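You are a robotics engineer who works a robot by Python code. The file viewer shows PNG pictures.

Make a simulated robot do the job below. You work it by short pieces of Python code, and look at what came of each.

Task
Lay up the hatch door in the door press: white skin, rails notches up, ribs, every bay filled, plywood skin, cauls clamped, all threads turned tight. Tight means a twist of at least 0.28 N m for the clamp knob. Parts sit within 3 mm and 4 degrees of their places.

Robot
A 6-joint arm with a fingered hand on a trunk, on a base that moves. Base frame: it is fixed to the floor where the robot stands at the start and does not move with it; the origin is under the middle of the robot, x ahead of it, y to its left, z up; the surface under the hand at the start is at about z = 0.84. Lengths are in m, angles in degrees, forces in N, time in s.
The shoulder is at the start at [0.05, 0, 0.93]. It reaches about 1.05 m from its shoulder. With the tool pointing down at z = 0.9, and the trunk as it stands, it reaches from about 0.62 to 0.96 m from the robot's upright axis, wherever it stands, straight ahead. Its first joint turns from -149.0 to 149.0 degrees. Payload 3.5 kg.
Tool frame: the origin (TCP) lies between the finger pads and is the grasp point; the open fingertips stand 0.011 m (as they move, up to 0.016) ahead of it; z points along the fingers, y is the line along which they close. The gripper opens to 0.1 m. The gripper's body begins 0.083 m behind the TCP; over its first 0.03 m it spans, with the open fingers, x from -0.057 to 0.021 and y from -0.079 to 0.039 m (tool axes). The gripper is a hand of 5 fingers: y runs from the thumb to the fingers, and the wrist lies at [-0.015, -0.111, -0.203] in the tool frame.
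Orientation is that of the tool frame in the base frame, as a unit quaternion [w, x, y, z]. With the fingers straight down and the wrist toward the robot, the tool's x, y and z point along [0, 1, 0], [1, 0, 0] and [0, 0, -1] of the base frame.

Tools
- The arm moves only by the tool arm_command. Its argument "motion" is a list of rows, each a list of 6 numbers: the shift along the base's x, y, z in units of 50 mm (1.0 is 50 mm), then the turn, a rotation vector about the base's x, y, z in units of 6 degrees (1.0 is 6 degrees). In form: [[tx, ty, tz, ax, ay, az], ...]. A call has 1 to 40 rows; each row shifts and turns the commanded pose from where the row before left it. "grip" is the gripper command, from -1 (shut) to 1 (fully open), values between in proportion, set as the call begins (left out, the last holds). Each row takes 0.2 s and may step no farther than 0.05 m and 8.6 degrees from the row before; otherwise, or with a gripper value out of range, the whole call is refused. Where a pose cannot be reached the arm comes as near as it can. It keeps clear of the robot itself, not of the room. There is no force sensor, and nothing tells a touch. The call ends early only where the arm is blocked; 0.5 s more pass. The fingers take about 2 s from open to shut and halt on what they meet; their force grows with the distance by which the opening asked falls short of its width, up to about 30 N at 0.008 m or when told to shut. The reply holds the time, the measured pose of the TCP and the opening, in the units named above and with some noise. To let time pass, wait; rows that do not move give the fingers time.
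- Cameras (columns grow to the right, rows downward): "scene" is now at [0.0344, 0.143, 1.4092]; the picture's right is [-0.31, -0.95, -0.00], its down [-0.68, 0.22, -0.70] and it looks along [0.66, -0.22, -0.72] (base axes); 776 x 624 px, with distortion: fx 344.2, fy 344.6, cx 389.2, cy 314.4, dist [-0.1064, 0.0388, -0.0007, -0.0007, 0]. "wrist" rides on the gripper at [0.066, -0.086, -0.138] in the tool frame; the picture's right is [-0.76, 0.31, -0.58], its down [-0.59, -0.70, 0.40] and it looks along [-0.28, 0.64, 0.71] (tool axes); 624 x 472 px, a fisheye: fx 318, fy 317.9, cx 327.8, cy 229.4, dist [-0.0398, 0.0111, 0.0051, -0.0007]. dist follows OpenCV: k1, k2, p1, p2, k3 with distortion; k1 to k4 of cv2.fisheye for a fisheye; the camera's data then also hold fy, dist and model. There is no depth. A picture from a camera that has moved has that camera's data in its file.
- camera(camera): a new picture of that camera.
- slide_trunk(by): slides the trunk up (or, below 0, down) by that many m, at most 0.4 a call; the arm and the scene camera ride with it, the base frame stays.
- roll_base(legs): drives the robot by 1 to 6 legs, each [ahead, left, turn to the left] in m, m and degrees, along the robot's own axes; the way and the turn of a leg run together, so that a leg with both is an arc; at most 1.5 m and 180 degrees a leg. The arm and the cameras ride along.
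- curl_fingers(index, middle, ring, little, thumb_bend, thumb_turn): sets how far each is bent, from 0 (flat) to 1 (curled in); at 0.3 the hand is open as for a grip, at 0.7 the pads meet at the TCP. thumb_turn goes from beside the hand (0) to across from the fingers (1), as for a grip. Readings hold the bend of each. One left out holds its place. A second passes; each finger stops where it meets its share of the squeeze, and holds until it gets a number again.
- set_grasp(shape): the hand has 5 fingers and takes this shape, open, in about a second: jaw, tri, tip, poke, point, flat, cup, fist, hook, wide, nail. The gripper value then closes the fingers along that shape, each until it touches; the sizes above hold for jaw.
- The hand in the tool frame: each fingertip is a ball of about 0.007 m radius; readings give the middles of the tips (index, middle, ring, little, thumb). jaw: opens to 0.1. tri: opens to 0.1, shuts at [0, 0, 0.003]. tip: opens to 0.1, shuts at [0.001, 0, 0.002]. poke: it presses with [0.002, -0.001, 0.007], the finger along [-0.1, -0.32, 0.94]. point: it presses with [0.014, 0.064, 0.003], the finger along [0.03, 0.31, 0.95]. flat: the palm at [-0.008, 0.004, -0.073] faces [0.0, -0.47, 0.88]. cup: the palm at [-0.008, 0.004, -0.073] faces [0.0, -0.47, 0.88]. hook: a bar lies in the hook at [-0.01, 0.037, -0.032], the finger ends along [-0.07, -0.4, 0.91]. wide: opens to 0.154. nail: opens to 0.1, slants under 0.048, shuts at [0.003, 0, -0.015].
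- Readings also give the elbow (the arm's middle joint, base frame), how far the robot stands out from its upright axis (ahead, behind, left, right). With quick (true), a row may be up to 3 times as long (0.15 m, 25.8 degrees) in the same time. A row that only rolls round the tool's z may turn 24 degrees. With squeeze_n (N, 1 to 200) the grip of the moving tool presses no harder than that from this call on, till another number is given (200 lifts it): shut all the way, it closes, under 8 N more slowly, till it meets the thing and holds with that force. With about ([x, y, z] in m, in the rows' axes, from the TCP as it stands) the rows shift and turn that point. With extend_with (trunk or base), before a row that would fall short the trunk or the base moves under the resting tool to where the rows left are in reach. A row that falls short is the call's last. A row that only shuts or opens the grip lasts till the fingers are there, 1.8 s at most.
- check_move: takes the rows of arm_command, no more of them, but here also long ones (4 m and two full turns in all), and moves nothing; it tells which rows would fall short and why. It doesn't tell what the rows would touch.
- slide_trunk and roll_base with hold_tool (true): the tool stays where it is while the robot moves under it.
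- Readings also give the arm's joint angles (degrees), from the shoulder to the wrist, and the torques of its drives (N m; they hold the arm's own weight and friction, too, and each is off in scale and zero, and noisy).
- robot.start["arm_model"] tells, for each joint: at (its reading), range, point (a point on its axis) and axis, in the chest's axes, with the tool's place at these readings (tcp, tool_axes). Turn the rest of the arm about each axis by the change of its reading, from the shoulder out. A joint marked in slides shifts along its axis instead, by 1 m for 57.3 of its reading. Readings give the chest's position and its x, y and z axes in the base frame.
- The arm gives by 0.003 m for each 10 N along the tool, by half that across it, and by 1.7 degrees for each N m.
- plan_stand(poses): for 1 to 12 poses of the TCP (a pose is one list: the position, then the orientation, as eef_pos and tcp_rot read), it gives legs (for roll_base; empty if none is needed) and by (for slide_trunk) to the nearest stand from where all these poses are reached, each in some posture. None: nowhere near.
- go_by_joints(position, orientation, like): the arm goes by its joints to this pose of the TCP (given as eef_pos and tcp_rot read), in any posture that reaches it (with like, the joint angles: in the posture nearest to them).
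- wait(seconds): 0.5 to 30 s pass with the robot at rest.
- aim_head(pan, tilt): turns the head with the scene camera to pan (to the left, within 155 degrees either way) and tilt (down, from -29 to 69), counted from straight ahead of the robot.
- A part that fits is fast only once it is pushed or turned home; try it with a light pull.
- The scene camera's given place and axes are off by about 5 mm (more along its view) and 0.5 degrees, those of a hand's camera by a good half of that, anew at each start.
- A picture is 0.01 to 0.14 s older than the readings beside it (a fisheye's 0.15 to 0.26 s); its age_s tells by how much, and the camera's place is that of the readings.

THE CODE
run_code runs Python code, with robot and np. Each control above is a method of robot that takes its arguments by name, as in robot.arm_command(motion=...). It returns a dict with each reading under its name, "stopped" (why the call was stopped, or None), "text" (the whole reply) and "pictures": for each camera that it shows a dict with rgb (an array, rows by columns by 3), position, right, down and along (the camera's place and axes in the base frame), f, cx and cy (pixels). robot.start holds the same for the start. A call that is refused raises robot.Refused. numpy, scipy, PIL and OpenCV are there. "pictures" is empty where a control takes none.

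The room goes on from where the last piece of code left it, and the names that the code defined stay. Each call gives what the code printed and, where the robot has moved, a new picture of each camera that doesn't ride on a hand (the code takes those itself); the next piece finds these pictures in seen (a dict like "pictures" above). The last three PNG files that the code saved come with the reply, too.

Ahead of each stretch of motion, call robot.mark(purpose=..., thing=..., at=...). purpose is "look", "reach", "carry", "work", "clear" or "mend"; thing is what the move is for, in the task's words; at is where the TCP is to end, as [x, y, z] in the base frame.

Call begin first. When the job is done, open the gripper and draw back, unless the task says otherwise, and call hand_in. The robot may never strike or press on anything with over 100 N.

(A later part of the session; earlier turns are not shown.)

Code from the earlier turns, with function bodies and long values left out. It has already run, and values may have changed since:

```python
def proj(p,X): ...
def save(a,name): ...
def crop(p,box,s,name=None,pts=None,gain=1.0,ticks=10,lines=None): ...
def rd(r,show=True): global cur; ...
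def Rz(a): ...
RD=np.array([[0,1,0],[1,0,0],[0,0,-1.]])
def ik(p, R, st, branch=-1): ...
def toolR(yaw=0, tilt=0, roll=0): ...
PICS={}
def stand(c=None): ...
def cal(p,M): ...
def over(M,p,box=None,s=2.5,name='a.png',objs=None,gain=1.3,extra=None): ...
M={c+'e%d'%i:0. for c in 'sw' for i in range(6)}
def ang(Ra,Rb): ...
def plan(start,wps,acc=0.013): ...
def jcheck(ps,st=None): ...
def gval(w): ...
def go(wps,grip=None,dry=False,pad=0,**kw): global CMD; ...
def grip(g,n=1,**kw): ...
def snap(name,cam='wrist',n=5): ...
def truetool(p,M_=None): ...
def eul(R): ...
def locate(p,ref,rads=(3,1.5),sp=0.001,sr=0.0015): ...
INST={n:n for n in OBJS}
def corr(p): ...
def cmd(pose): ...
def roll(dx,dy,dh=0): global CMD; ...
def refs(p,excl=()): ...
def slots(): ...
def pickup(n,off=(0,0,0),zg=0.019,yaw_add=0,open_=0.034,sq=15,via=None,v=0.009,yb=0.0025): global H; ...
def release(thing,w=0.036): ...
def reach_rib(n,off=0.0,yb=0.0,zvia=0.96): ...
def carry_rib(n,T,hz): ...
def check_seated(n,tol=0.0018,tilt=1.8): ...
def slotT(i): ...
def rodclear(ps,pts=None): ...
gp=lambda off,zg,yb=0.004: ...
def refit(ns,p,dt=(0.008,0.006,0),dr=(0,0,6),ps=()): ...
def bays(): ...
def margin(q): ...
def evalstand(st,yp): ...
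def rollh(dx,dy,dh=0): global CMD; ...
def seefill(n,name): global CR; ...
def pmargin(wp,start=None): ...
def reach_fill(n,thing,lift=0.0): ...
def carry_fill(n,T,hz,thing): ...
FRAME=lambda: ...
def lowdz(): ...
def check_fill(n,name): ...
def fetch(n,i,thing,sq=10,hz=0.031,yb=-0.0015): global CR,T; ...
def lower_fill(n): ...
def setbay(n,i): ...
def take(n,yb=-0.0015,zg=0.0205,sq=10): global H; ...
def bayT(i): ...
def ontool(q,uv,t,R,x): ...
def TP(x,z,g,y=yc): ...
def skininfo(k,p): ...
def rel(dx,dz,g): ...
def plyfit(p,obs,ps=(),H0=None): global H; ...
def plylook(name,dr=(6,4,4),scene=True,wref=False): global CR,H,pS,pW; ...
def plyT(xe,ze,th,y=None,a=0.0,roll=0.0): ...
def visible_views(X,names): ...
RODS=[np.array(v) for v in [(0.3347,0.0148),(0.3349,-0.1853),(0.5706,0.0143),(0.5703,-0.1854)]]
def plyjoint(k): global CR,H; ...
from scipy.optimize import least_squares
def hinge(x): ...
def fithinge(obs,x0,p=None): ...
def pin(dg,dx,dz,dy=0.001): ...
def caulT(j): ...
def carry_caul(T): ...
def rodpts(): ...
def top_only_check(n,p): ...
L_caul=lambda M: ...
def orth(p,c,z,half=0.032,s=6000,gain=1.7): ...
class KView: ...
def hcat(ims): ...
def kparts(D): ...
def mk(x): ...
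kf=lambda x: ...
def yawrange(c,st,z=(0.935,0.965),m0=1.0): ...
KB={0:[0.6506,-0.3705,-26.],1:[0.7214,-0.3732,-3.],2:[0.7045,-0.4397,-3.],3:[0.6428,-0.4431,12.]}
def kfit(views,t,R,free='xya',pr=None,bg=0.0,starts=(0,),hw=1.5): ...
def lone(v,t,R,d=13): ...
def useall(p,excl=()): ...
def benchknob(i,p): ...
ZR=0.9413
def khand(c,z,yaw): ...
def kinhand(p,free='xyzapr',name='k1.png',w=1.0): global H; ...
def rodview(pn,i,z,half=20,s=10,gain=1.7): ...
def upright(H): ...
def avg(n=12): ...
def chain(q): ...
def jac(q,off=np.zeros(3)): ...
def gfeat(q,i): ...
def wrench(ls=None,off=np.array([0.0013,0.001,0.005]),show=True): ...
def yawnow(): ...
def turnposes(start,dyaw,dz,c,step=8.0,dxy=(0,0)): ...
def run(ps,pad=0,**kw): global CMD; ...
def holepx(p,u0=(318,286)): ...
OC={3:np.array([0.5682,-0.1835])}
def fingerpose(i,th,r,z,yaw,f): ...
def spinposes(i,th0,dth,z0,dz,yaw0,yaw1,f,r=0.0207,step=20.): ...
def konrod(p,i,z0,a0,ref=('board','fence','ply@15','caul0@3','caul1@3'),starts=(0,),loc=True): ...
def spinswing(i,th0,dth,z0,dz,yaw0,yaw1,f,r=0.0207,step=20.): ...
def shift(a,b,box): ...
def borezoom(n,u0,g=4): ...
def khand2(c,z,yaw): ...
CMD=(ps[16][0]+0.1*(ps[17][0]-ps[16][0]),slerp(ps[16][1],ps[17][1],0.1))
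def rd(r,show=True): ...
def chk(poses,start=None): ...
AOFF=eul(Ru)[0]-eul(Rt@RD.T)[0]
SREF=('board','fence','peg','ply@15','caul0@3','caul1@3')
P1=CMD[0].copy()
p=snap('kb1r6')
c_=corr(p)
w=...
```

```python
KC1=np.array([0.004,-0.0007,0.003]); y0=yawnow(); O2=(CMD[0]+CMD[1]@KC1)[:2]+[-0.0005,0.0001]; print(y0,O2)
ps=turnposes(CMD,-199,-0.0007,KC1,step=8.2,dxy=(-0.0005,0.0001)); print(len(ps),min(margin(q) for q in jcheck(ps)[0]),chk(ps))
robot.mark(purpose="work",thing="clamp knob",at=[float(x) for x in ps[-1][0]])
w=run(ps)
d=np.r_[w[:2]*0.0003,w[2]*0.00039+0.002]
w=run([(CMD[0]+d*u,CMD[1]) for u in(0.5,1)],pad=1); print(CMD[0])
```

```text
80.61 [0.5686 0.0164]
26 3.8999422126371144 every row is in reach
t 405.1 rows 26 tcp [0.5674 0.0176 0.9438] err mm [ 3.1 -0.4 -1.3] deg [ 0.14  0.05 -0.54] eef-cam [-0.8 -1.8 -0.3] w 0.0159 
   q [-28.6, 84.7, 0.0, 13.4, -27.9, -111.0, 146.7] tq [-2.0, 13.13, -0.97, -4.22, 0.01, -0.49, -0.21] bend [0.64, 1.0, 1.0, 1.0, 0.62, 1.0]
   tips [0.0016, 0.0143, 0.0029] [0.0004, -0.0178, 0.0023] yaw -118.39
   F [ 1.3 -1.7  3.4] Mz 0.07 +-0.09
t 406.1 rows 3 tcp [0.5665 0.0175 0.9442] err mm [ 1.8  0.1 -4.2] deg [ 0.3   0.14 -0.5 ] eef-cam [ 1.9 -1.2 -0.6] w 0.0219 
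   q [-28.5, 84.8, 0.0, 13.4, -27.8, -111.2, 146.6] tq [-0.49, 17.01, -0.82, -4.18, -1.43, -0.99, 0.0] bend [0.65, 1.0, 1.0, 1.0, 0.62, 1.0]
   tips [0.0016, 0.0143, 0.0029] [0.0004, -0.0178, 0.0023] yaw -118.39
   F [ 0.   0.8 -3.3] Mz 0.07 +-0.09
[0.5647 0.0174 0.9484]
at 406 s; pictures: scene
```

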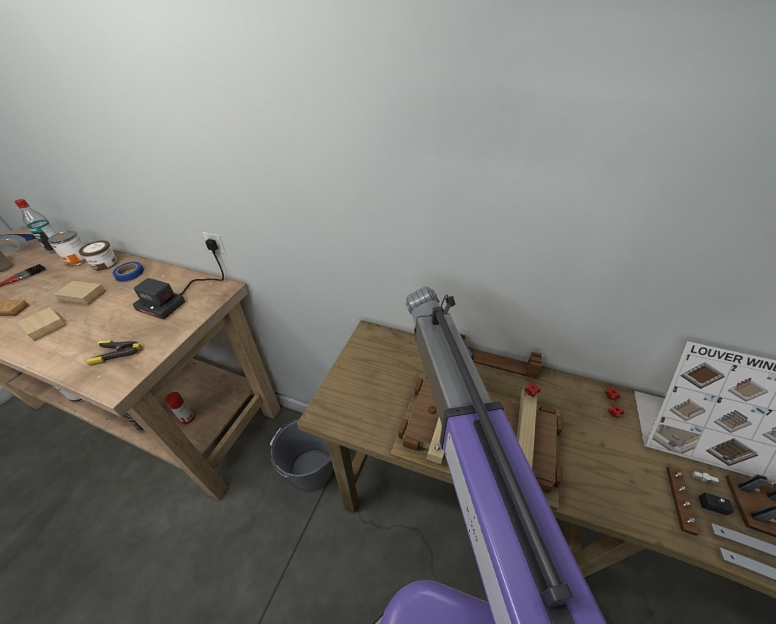

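```python
CALT=np.array([0.0016,0.0006,0.]); FB=np.array([0.0002,0.0338,0.0045])
def fpose(i,th,r,zb,yaw,rl=0.,f=None):
    R=Rz(0.5)@toolR(yaw-0.5,0,rl); u=np.array([np.cos(np.radians(th)),np.sin(np.radians(th)),0])
    return np.r_[OC[i],zb]+r*u-R@(CALT+(FB if f is None else f)),R
def spin2(i,th0,dth,zb,yaw0,yaw1,r=0.0198,step=20.,rl0=0.,pitch=0.00115):
    n=int(np.ceil(abs(dth)/step))+1; v=np.ones(n); v[0]=v[-1]=0.5; u=np.cumsum(v)/v.sum(); best=None
    for a in (np.arange(0,0.9,0.04) if yaw1!=yaw0 else [0]):
        for b in (np.arange(a+0.08,1.001,0.04) if yaw1!=yaw0 else [1]):
            w=np.clip((u-a)/(b-a),0,1); w[-1]=1
            if abs(np.diff(np.r_[0,w])*(yaw1-yaw0)).max()>8.0: continue
            ps=[fpose(i,th0+dth*x,r,zb+pitch*dth/360*x,yaw0+(yaw1-yaw0)*y,rl0*(1-y)) for x,y in zip(u,w)]
            m=min(margin(q) for q in jcheck(ps)[0]); sc=min(m,3)+(b-a)*0.5
            if best is None or sc>best[0]: best=(sc,m,a,b,ps)
    print('margin %.1f swing %.2f-%.2f rows %d'%(best[1],best[2],best[3],n)); return best[4]
OC[2]=(CMD[0]+CMD[1]@KC1)[:2]+w[:2]*0.0003; print(OC[2]); y0=yawnow()
free=(CMD[0]+[0,0,-0.0013],CMD[1])
lead=[free,free,free,fpose(2,y0,0.028,0.944,y0,10),fpose(2,y0,0.0215,0.944,y0,10)]
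print(fpose(2,y0,0.0345,0.944,y0,10)[0],CMD[0],ang(lead[-1][1],CMD[1]))
dth=(44-y0)-1080; sp=spin2(2,y0,dth,0.944,y0,44,rl0=10); print(dth)
print(chk((lead+sp)[::2]))
```

```text
[0.569  0.0162]
[0.5667 0.0173 0.9481] [0.5647 0.0174 0.9484] 0.21100859815700262
margin 3.7 swing 0.00-0.92 rows 47
-917.61
every row is in reach
at 406 s; pictures: scene
```

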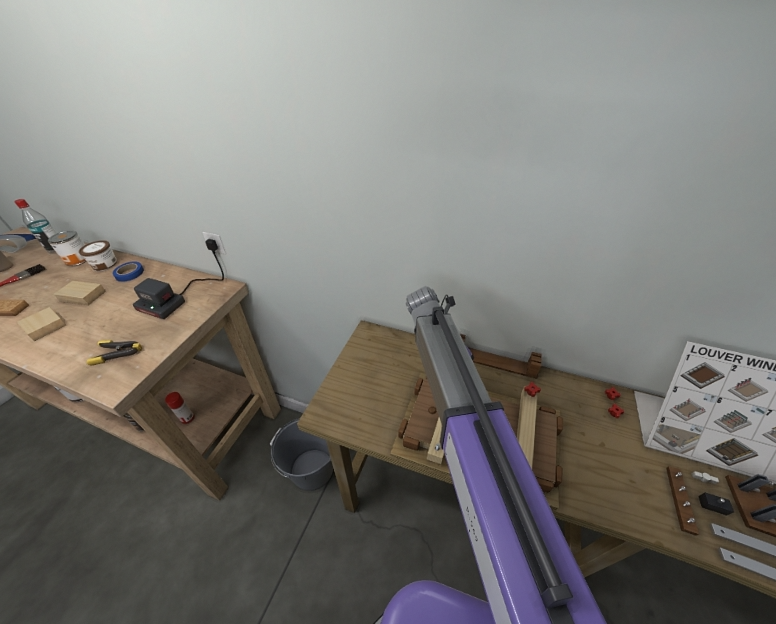

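```python
sp=spin2(2,y0,dth,0.944,y0,44,rl0=10,step=24.2)
robot.mark(purpose="work",thing="clamp knob",at=[float(x) for x in sp[-1][0]])
run(lead,grip=gval(0.052)); run(sp,pad=40-len(sp))
p=snap('kb1s1'); s=snap('kb1s1s','scene',10)
print('caul1 near end',shift(PICS['kb1s'],s,(425,450,448,467)),'caul0 near end',shift(PICS['kb1s'],s,(509,478,534,494)))
u=holepx(p,(325,269)); save(hcat([crop(p,(255,205,385,335),5,gain=1.6),crop(p,(u[0]-14,u[1]-13,u[0]+14,u[1]+13),20,gain=2.2,ticks=5),crop(PICS['kk8'],(312,257,340,283),20,gain=2.2,ticks=5)]),'a.png')
```

```text
margin 3.7 swing 0.00-0.92 rows 39
t 407.6 rows 5 tcp [0.5748 0.0284 0.9452] err mm [ 2.  -0.4 -2.9] deg [ 0.24 -0.01 -0.51] eef-cam [-0.2 -1.7 -0.8] w 0.0518 
   q [-29.1, 85.0, 0.0, 14.0, -27.7, -111.2, 147.2] tq [-0.49, 15.36, -1.14, -3.91, -0.85, -0.37, -0.18] bend [0.48, 0.92, 0.94, 0.99, 0.49, 1.0]
   tips [0.0006, 0.0343, 0.0036] [-0.0012, -0.0343, 0.0034] yaw -118.39
   F [-0.4  0.3  0.6] Mz -0.08 +-0.09
t 416.2 rows 40 tcp [0.5607 0.0036 0.9432] err mm [ 1.  -1.1 -2.3] deg [-0.19  0.23 -0.25] eef-cam [-0.2 -0.1 -0.6] w 0.0522 
   q [-12.5, 83.6, 0.0, 4.3, 22.9, -53.4, -40.0] tq [-0.19, 12.75, -0.72, -4.59, -0.16, 1.34, 0.02] bend [0.47, 0.91, 0.93, 0.96, 0.47, 1.0]
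   tips [0.0001, 0.0371, 0.003] [-0.0005, -0.0336, 0.0028] yaw 44.0
   F [-1.   1.5 -0.1] Mz 0.24 +-0.09
caul1 near end [0.32 0.04] caul0 near end [0.   5.12]
at 416 s; pictures: scene, a.png
```

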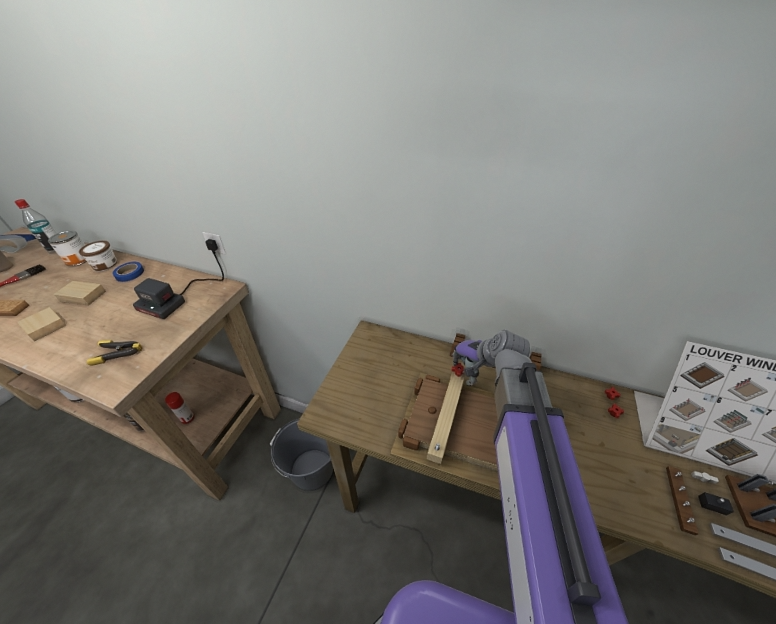

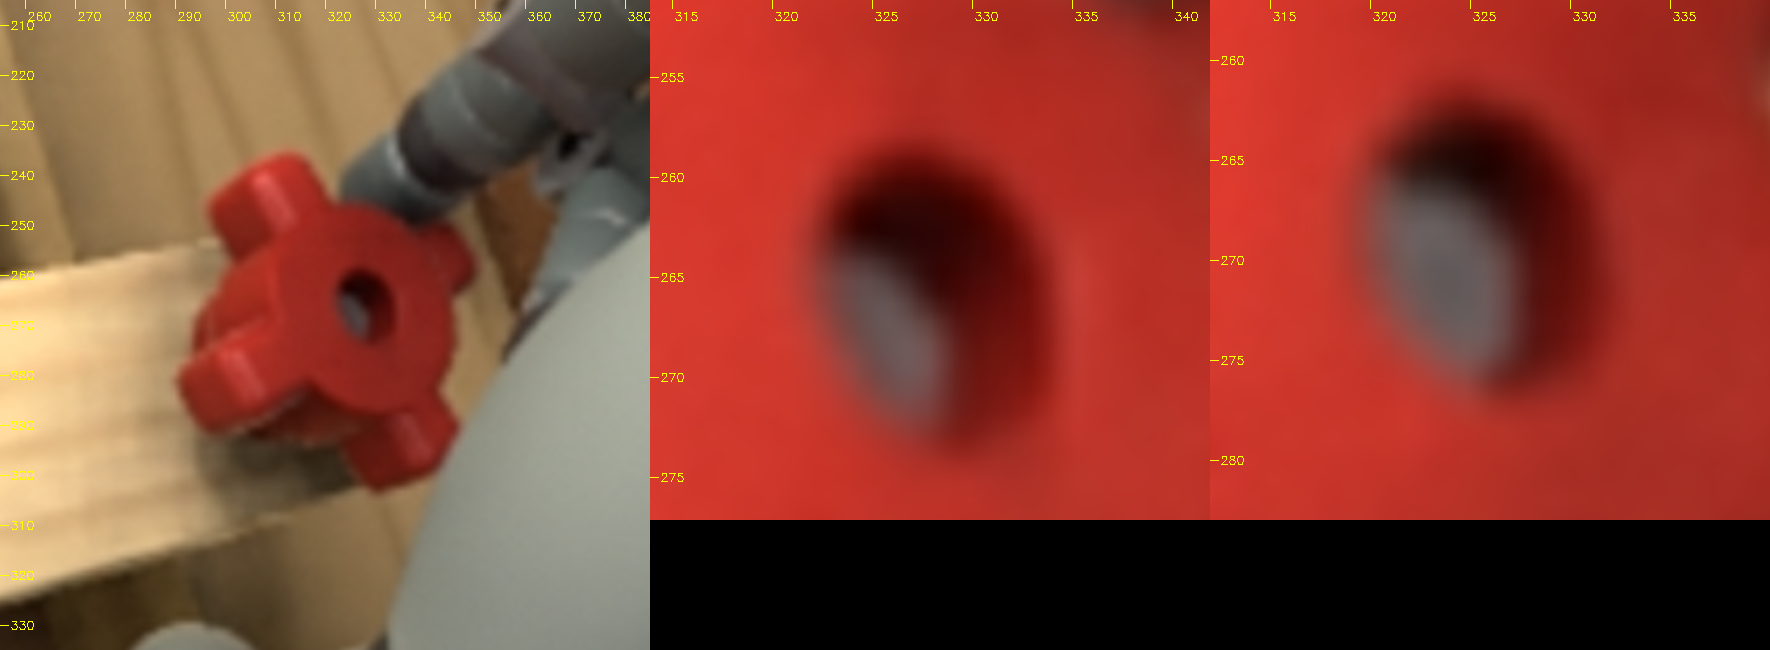

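```python
def lens(p,u0):
    im=p['rgb'].astype(float); x0,y0=int(u0[0]),int(u0[1]); w=im[y0-10:y0+11,x0-10:x0+11]; yy,xx=np.mgrid[-10:11,-10:11]
    g=w[...,2]-0.22*w[...,0]; m=np.hypot(xx,yy)<9; top=np.sort(g[m])[-4:].mean(); return ((g>top*0.5)&m).sum(),(np.clip(g/top,0,1)*m*(g>top*0.15)).sum().round(1),top.round(1)
print(lens(PICS['kk8'],(325,269)),lens(p,(328,266)))
for sy in(-0.60,-0.62,-0.64,-0.66,-0.68):
    st=(-0.096,sy,0,1.208); print(sy,{i:yawrange(RODS[i],st,z=(0.94,0.95),m0=1.0) for i in range(4)},'gap rod1',min(ik(np.r_[RODS[1],0.945],toolR(a),st,-1)[3] for a in range(0,90,5)).round(2),
      'picks',[round(float(margin(ik(np.r_[KB[j][:2],0.858],toolR(KB[j][2]-45),st,-1))),1) for j in(2,3)])
save(PICS['kk5']['rgb'][0:130,100:400].repeat(4,0).repeat(4,1)*1.6,'a.png'); crop(s,(590,330,776,500),6,'b.png');
```

```text
(np.int64(50), np.float64(50.2), np.float64(31.7)) (np.int64(34), np.float64(33.3), np.float64(28.1))
-0.6 {0: [[-180, -180], [-75, 180]], 1: [[-180, -180], [-85, 0], [80, 180]], 2: [[-10, 85]], 3: [[-90, 145]]} gap rod1 -1.46 picks [21.1, 37.7]
-0.62 {0: [[-70, 170]], 1: [[-180, -175], [-85, 10], [70, 180]], 2: [[0, 80]], 3: [[-85, 140]]} gap rod1 -0.62 picks [19.5, 36.7]
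-0.64 {0: [[-55, 160]], 1: [[-180, -175], [-80, 35], [50, 180]], 2: [[10, 70]], 3: [[-75, 135]]} gap rod1 0.25 picks [17.9, 35.0]
-0.66 {0: [[-45, 150]], 1: [[-180, -175], [-80, 180]], 2: [[30, 50]], 3: [[-70, 125]]} gap rod1 1.12 picks [16.1, 33.2]
-0.68 {0: [[-35, 145]], 1: [[-180, -175], [-80, 180]], 2: [], 3: [[-60, 120]]} gap rod1 2.02 picks [14.3, 31.3]
at 416 s; pictures: a.png, b.png
```

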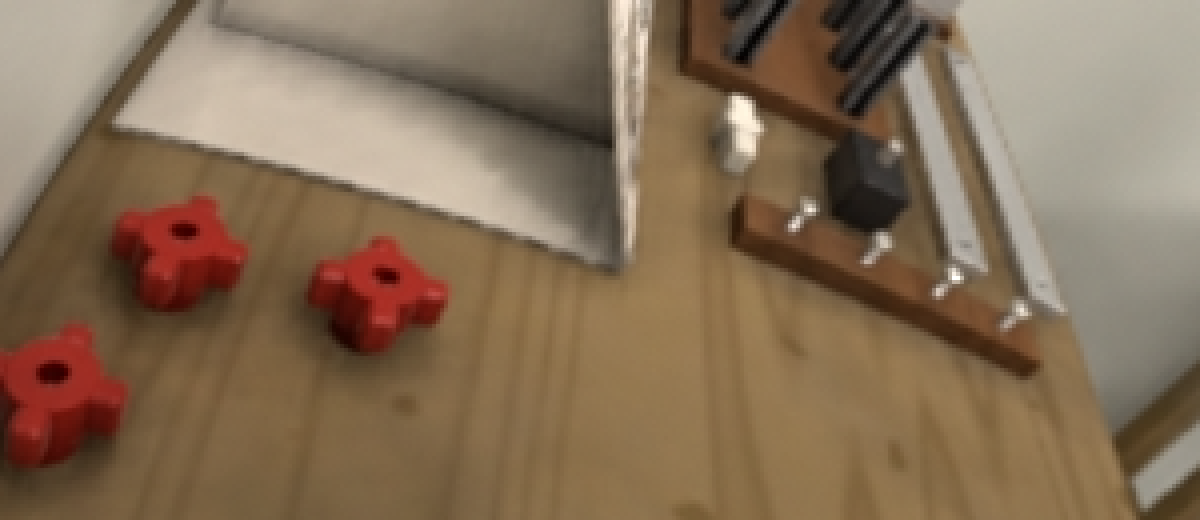

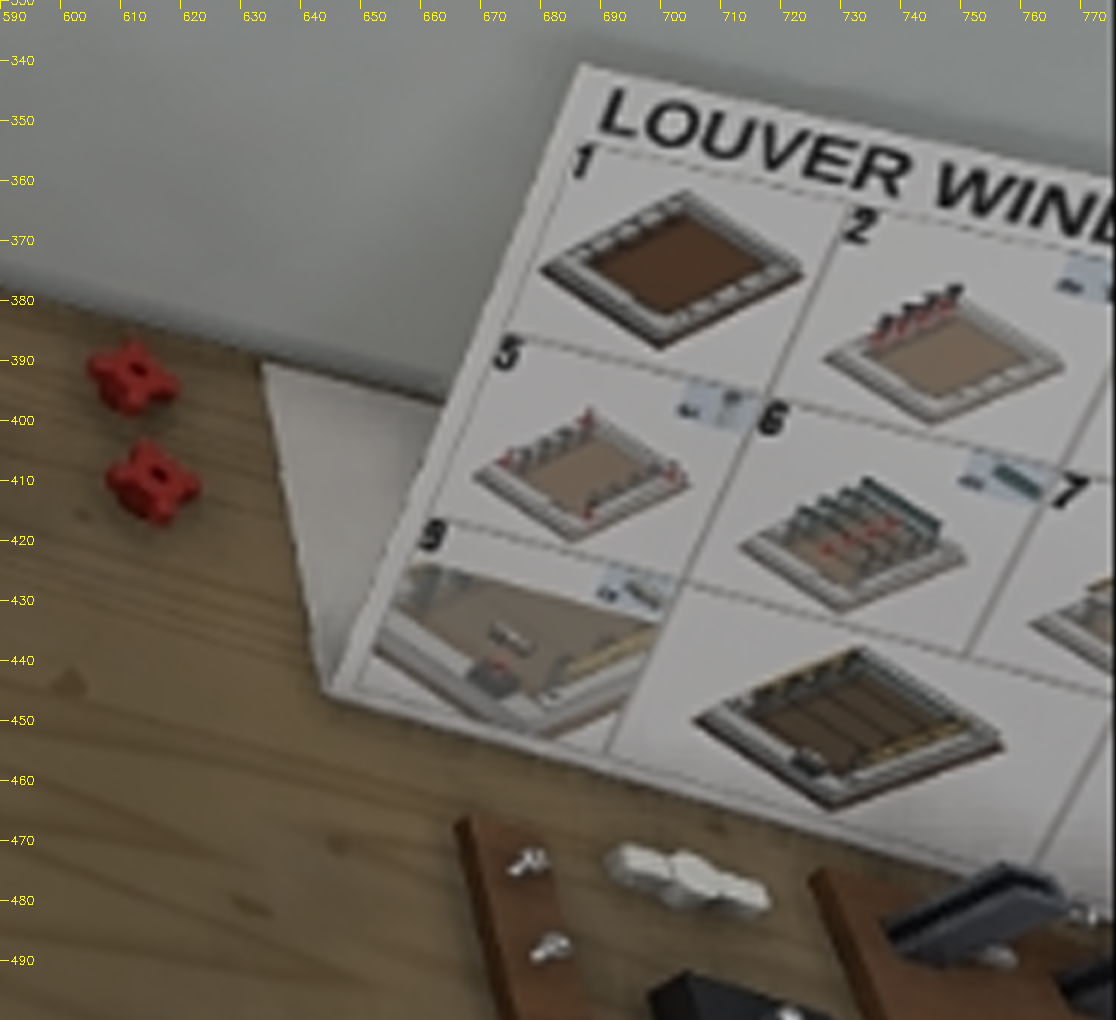

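```python
def ray(q,uv):
    f=lambda x: proj(q,np.array([q['position']+q['along']+x[0]*q['right']+x[1]*q['down']]))[0]-uv
    x=least_squares(f,[0,0]).x; d=q['along']+x[0]*q['right']+x[1]*q['down']; return q['position'],d/np.linalg.norm(d)
def onz(q,uv,z):
    o,d=ray(q,uv); return o+d*(z-o[2])/d[2]
qs=cal(PICS['kb1s'],M); qw=cal(PICS['kk5'],M)
print('bottom corner',onz(qs,(644,445),0.841).round(3),onz(qw,(255.5,67),0.841).round(3),'back corner',onz(qs,(633.5,390.5),0.841).round(3),onz(qw,(128,31),0.841).round(3))
o,d=ray(qs,(686.5,340.5)); 
for y_ in(-0.51,-0.52,-0.53,-0.54): print(y_,(o+d*(y_-o[1])/d[1]).round(3))
for j in(2,3): print(j,onz(qs,{2:(613,391.5),3:(616,409)}[j],0.863).round(4),KB[j])
save(PICS['kb1']['rgb']*1.5,'a.png')
```

```text
bottom corner [ 0.563 -0.517  0.841] [ 0.56  -0.516  0.841] back corner [ 0.75  -0.515  0.841] [ 0.749 -0.512  0.841]
-0.51 [ 0.702 -0.51   1.109]
-0.52 [ 0.717 -0.52   1.098]
-0.53 [ 0.732 -0.53   1.086]
-0.54 [ 0.747 -0.54   1.075]
2 [ 0.7045 -0.4403  0.863 ] [0.7045, -0.4397, -3.0]
3 [ 0.6417 -0.4423  0.863 ] [np.float64(0.6430874415103345), np.float64(-0.44388001137336164), np.float64(8.17)]
at 416 s; pictures: a.png
```

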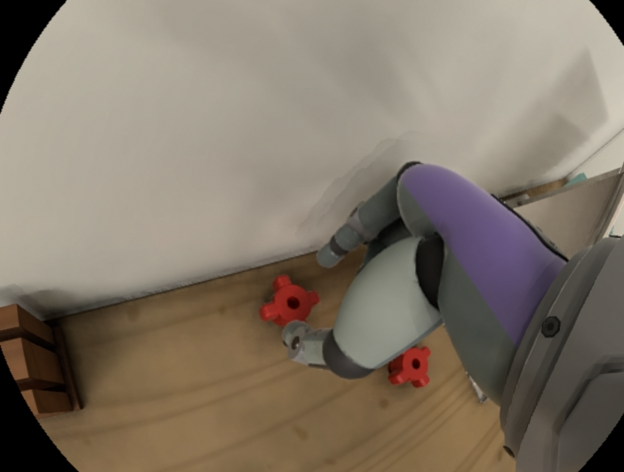

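```python
zb=0.944-0.00115*917/360
sp=spin2(2,44,-240,zb,44,-44,step=19)
lift=[fpose(2,-196,0.0215,zb+0.004,-46),fpose(2,-195,0.023,zb+0.016,-47),fpose(2,-195,0.02,zb+0.032,-48),fpose(2,-195,0.016,zb+0.042,-48)]
print(chk(sp+lift),min(margin(q) for q in jcheck(sp+lift)[0]))
robot.mark(purpose="work",thing="clamp knob",at=[float(x) for x in sp[-1][0]])
run(sp+lift,pad=1)
s=snap('kb1s2s','scene',10); p=snap('kb1s2')
print('caul1 near end',shift(PICS['kb1s'],s,(425,450,448,467)),'caul0 near end',shift(PICS['kb1s'],s,(509,478,534,494)),'stop',shift(PICS['kb1s'],s,(398,418,420,452)))
save(p['rgb']*1.4,'a.png')
```

```text
margin 7.3 swing 0.00-1.00 rows 14
every row is in reach 7.294479405314042
t 420.6 rows 19 tcp [0.5298 0.0429 0.9834] err mm [ 0.6 -1.8 -4.2] deg [-0.05  0.03 -0.12] eef-cam [ 1.9 -0.9 -0.1] w 0.0563 
   q [-32.9, 88.0, 0.0, 6.1, -36.7, -82.9, 83.9] tq [-1.07, 13.05, -0.46, -2.14, -0.96, 0.3, -0.13] bend [0.47, 0.91, 0.93, 0.96, 0.49, 1.0]
   tips [-0.0002, 0.0337, 0.0039] [-0.0011, -0.0343, 0.0026] yaw -48.0
   F [0.2 0.1 0.2] Mz -0.02 +-0.08
caul1 near end [ 0.23 -0.92] caul0 near end [ 0.19 -1.32] stop [0.12 0.02]
at 421 s; pictures: scene, a.png
```

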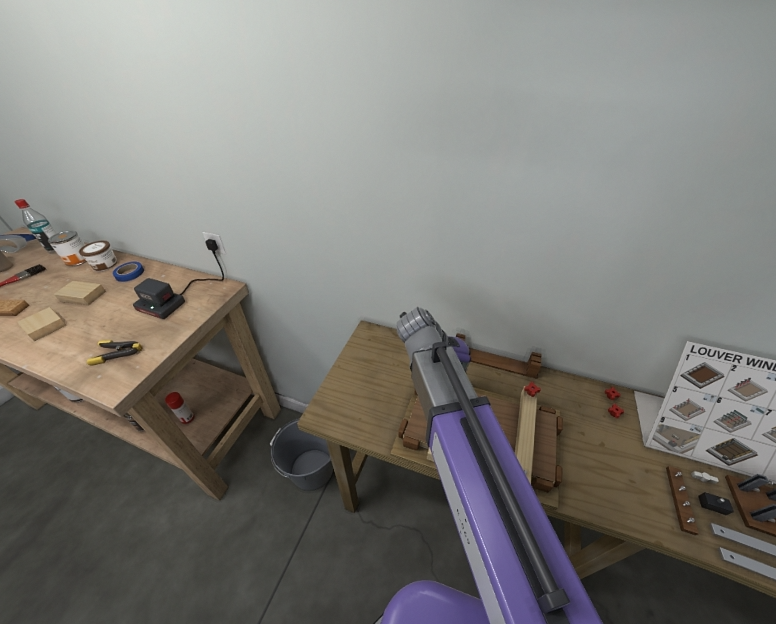

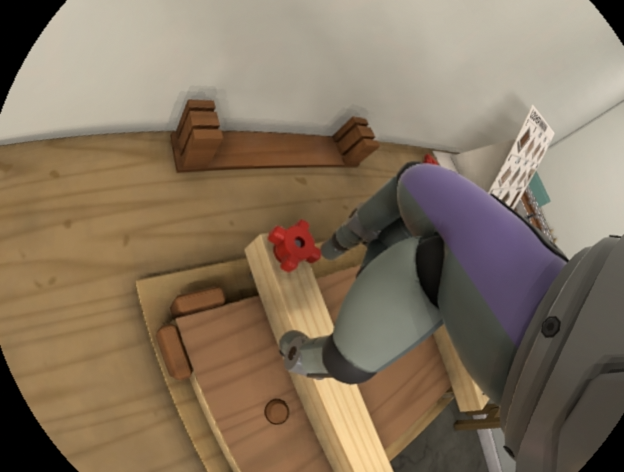

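```python
Rg=toolR(-48); pg=np.array([KB[2][0],KB[2][1],0.8585])-Rg@[0.0007,-0.0012,0]
robot.mark(purpose="reach",thing="clamp knob",at=[float(x) for x in pg])
roll(0,-0.27); print(stand())
CR=(np.array([-0.0028,0.002,0.0035]),Rz(0.5))
pre=cmd((pg+[-0.002,0.004,0.036],Rg))
wp=[(np.array([0.63,-0.35,0.965]),pre[1],0.04,0.05),(pre[0]+[-0.012,0.022,0.012],pre[1],0.035,0.02),(pre[0],pre[1],0.02)]
m=pmargin(wp); tx=chk(plan(CMD,wp)); print(m,tx); assert m[0]>1 and tx.startswith('every')
go(wp,grip=gval(0.040),pad=2)
p=snap('kb2'); s=snap('kb2s','scene',8); t,R,im=benchknob(2,p); save(hcat([im,p['rgb']]),'a.png')
```

```text
{'stopped': None, 'time_s': 422.6, 'eef_pos': [0.5307, -0.2276, 0.983], 'tcp_rot': [0.0, 0.934, 0.356, -0.001], 'gripper_width': 0.0563, 'bend': [0.47, 0.91, 0.93, 0.96, 0.49, 1.0], 'joint angles': [-32.9, 88.0, 0.0, 6.1, -36.7, -82.9, 84.0], 'joint torques': [-0.75, 12.96, -0.98, -1.79, -1.06, 0.18, -0.06], 'robot x, y, heading': [-0.1006, -0.4742, -0.4], 'chest position': [-0.0972, -0.4736, 1.2081]}
[0.67, 0.333, 0.387, 0.31]
t 422.6 rows 0 tcp [ 0.5306 -0.2284  0.9843] err mm [ 2.  -0.2 -3.2] deg [-0.02  0.08 -0.09] eef-cam [ 0.1  0.8 -1.3] w 0.0563 
   q [-32.9, 88.0, 0.0, 6.1, -36.7, -82.9, 84.0] tq [-0.75, 12.96, -0.98, -1.79, -1.06, 0.18, -0.06] bend [0.47, 0.91, 0.93, 0.96, 0.49, 1.0]
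(-0.0972, -0.4736, np.float64(-0.17188682288001592), 1.2081)
(np.float64(24.38515439495294), np.float64(0.04711271659892893), 10) every row is in reach
t 425.1 rows 12 tcp [ 0.7019 -0.4354  0.8932] err mm [ 1.9 -0.4 -4.8] deg [-0.03  0.34 -0.25] eef-cam [ 1.3 -2.  -0.6] w 0.0347 
   q [-9.5, 80.7, 0.0, 11.6, -34.2, -63.3, 67.9] tq [-1.75, 14.1, -0.55, -7.27, -0.98, 0.78, -0.07] bend [0.52, 0.91, 0.94, 0.96, 0.54, 1.0]
knob 2 [ 0.7045 -0.4408  0.8403] [-5.6  0.   0. ] 72
at 425 s; pictures: scene, a.png
```

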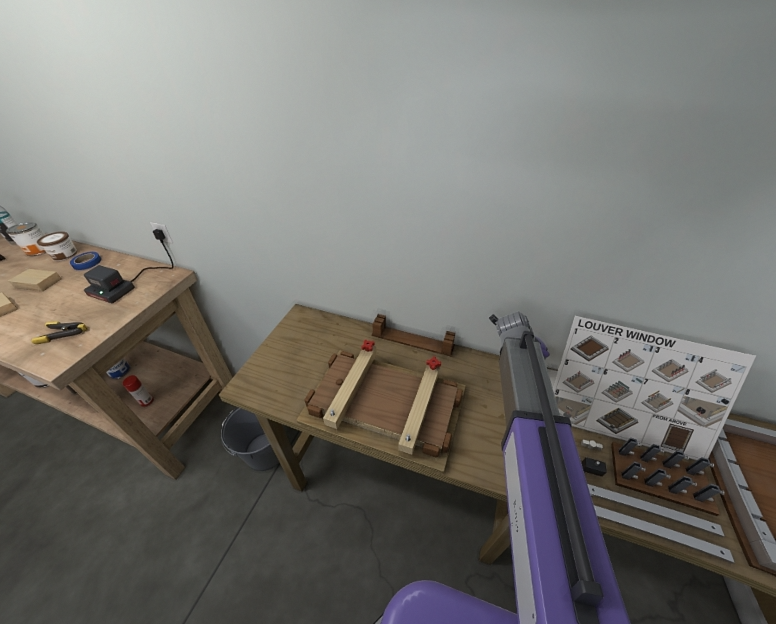

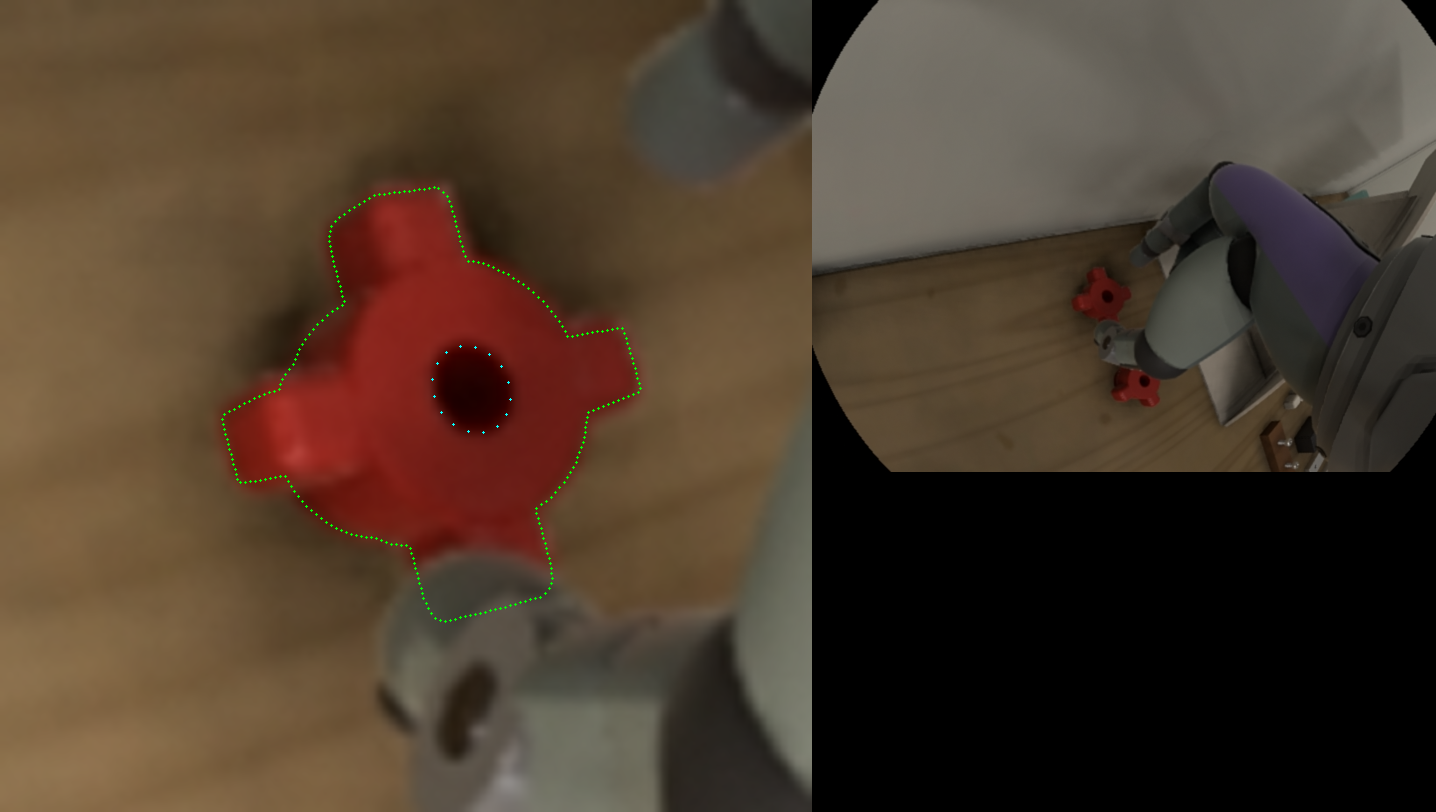

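```python
CR=corr(p); CR=(CR[0]*[1,1,0]+[0,0,0.004],CR[1]); Rg=toolR(eul(R)[0]-45); pg=np.array([t[0],t[1],0.8555])-Rg@[0.0009,-0.0005,0.003]
g_=cmd((pg,Rg)); wp=[(g_[0]+[0,0,0.016],g_[1],0.012,0.006),(g_[0],g_[1],0.008)]
go(wp); wrench(); grip(-1,squeeze_n=15); wrench()
p=snap('kb2g'); tt,Rt=truetool(p); H=(Rt.T@(t-tt),Rt.T@R); t,R=kinhand(p)
s=PICS['kb2s']; locate(s,[o for o in useall(s) if o in ('board','fence','peg','ply@15')],rads=(4,2.5,1.5),sp=0.003,sr=0.004)
over(M,s,(295,330,470,480),8,'a.png',[INST['caul0'],INST['caul1'],INST['ply']],extra=rodpts())
```

```text
t 426.3 rows 4 tcp [ 0.7058 -0.4414  0.859 ] err mm [ 3.5 -0.1 -3.5] deg [ 0.09  0.14 -0.21] eef-cam [ 0.   0.1 -1.2] w 0.0347 
   q [-9.3, 77.9, 0.0, 12.2, -35.8, -62.1, 72.5] tq [-0.94, 14.48, -0.12, -8.97, -0.83, 0.67, -0.09] bend [0.52, 0.91, 0.94, 0.96, 0.54, 1.0]
   F [-0.2  0.1  0.6] Mz -0.03 +-0.08
t 427.7 rows 1 tcp [ 0.7057 -0.4414  0.859 ] err mm [ 3.4 -0.  -3.5] deg [ 0.11  0.15 -0.2 ] eef-cam [ 0.   0.1 -1.1] w 0.0208 
   q [-9.3, 77.9, 0.0, 12.2, -35.7, -62.1, 72.4] tq [-0.68, 14.89, -0.65, -8.51, -0.88, 0.55, -0.12] bend [0.63, 0.93, 0.95, 0.98, 0.6, 1.0]
   tips [[0.002, 0.0154, 0.0031], [-0.0088, -0.0127, -0.0366], [-0.0231, -0.0174, -0.0445], [-0.0323, -0.0171, -0.052], [0.0011, -0.0191, 0.0024]]
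   F [-0.3  0.4  0.3] Mz -0.01 +-0.08
knob foot [ 0.7045 -0.4404  0.8403] axis [ 0.006 -0.012  1.   ] bearing -4.1 cost 91 H [-0.0004 -0.0016  0.0187] [46.5  0.5  0.5]
kb2s off mm [ 3.   0.4 -1.7 -1.6 -0.7  2. ]
at 428 s; pictures: scene, k1.png, a.png
```

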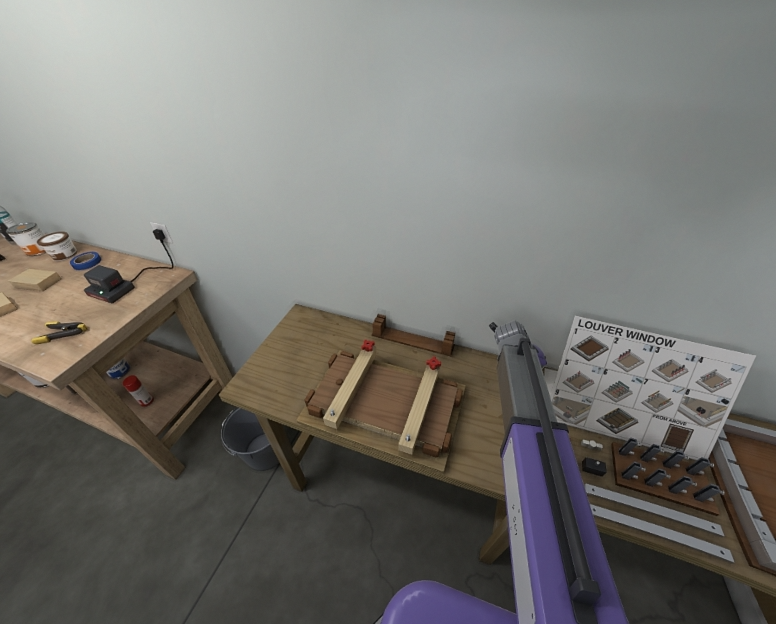

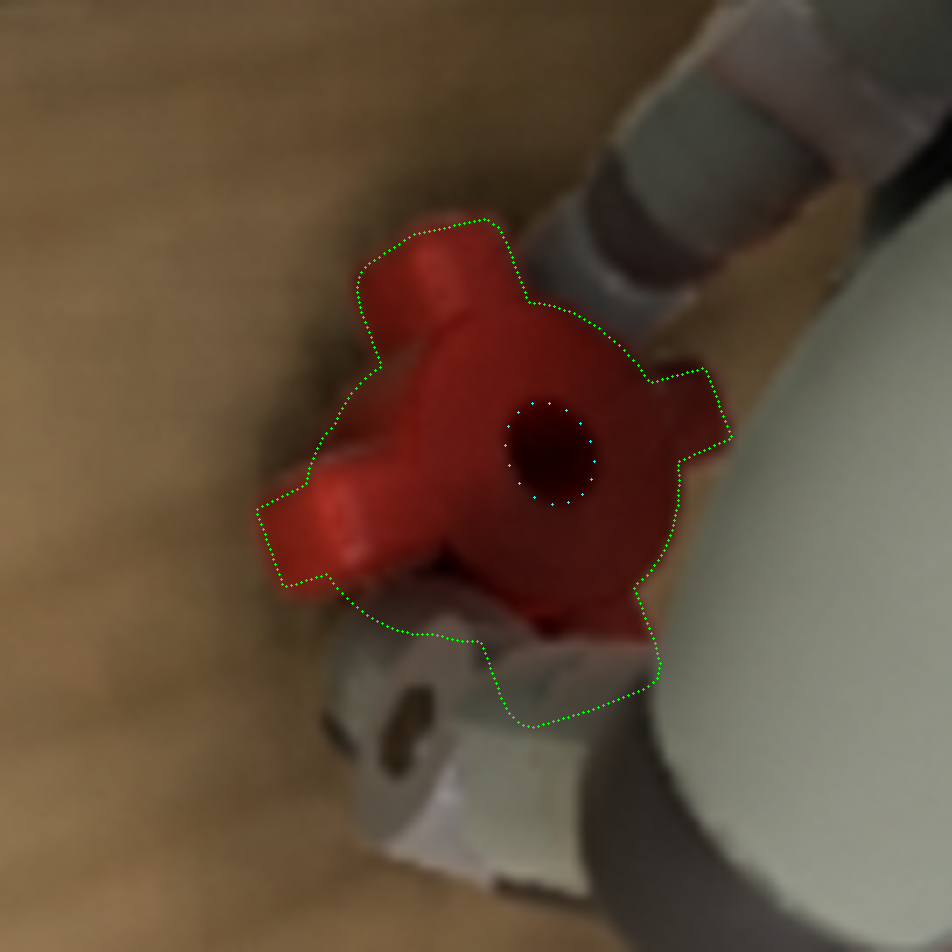

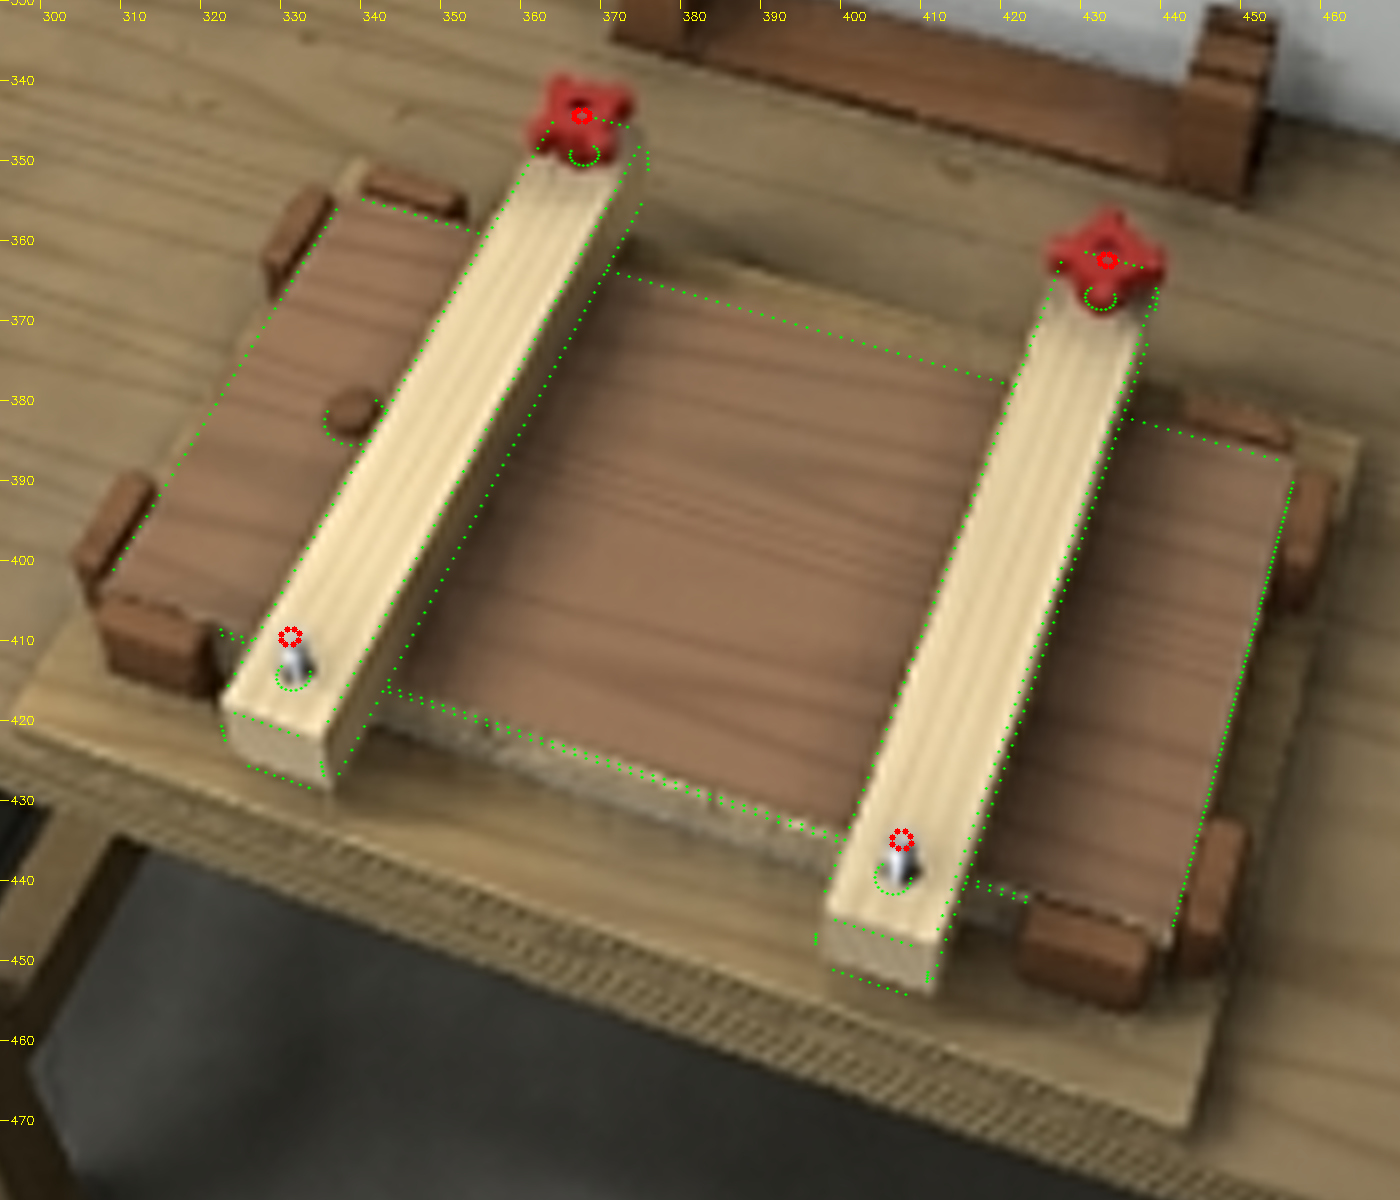

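```python
def sethold(p,t,R):
    global H,AOFF
    tt,Rt=truetool(p); mid=t+R@[0,0,0.012]; Ru=Rz(eul(R)[0]); H=(Rt.T@(mid-[0,0,0.012]-tt),Rt.T@Ru); AOFF=eul(Ru)[0]-eul(Rt@RD.T)[0]; print('H',H[0].round(4),round(AOFF,1))
sethold(PICS['kb2g'],t,R); H=(H[0]+[0.0012,0.0003,0],H[1])
c=RODS[0]; P0=CMD[0].copy(); CR=(np.array([-0.0012,0.0018,0.003]),Rz(0.4)); Y0=168
wp=[(P0+[-0.004,0.012,0.04],CMD[1],0.025,0.025),cmd(khand2((0.65,-0.33),0.955,-28))+(0.045,0.05),cmd(khand2((0.50,-0.12),0.966,68))+(0.045,0.05),cmd(khand2((0.345,0.005),0.958,Y0-8))+(0.045,0.012),cmd(khand2(c,ZR+0.009,Y0))+(0.02,)]
m=pmargin(wp); tx=chk(plan(CMD,wp)); print(m,tx); assert m[0]>1 and tx.startswith('every')
robot.mark(purpose="carry",thing="clamp knob",at=[float(c[0]),float(c[1]),0.946])
go(wp,pad=3); wrench()
p=snap('kb2r'); s=snap('kb2rs','scene',24); locate(p,useall(p),rads=(5,3,1.5),sp=0.002,sr=0.003); c_=corr(p); print((c_[0]*1000).round(1),eul(c_[1]))
t,R=kinhand(p); over(M,p,None,1.6,'a.png',[INST['caul0'],INST['caul1'],INST['ply'],'board'],extra=rodpts())
locate(s,[o for o in useall(s) if o in SREF],rads=(4,2.5,1.5),sp=0.003,sr=0.004)
save(hcat([rodview('kb2r',0,0.921,24,12,1.5),rodview('kb2rs',0,0.935,16,18,1.2)]),'b.png')
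```

```text
H [-0.0004 -0.0014  0.0187] 46.5
(np.float64(7.651885836500966), np.float64(0.02358765384661432), 31) every row is in reach
t 434.6 rows 34 tcp [0.3351 0.0144 0.967 ] err mm [ 2.5 -3.3 -5. ] deg [-0.34 -0.03 -0.17] eef-cam [1.  1.4 0.6] w 0.0196 
   q [-44.4, 87.0, 0.0, 12.1, 31.2, -107.4, -119.7] tq [-0.73, 15.02, -0.45, -2.56, 0.68, -0.41, -0.1] bend [0.63, 1.0, 1.0, 1.0, 0.61, 1.0]
   F [-0.2 -0.1 -0.9] Mz 0.02 +-0.08
kb2r off mm [-0.6 -0.5 -2.   9.1  2.5 -3.4]
[-1.8  2.3  6.1] [ 0.37 -0.12 -0.18]
knob foot [0.3357 0.0138 0.948 ] axis [-0.05  -0.     0.999] bearing -139.6 cost 173 H [ 0.0013 -0.0017  0.0179] [52.4  2.4  1.9]
kb2rs off mm [ 0.8  0.1 -1.6  0.2 -0.9 -0.4]
at 435 s; pictures: scene, k1.png, a.png, b.png
```

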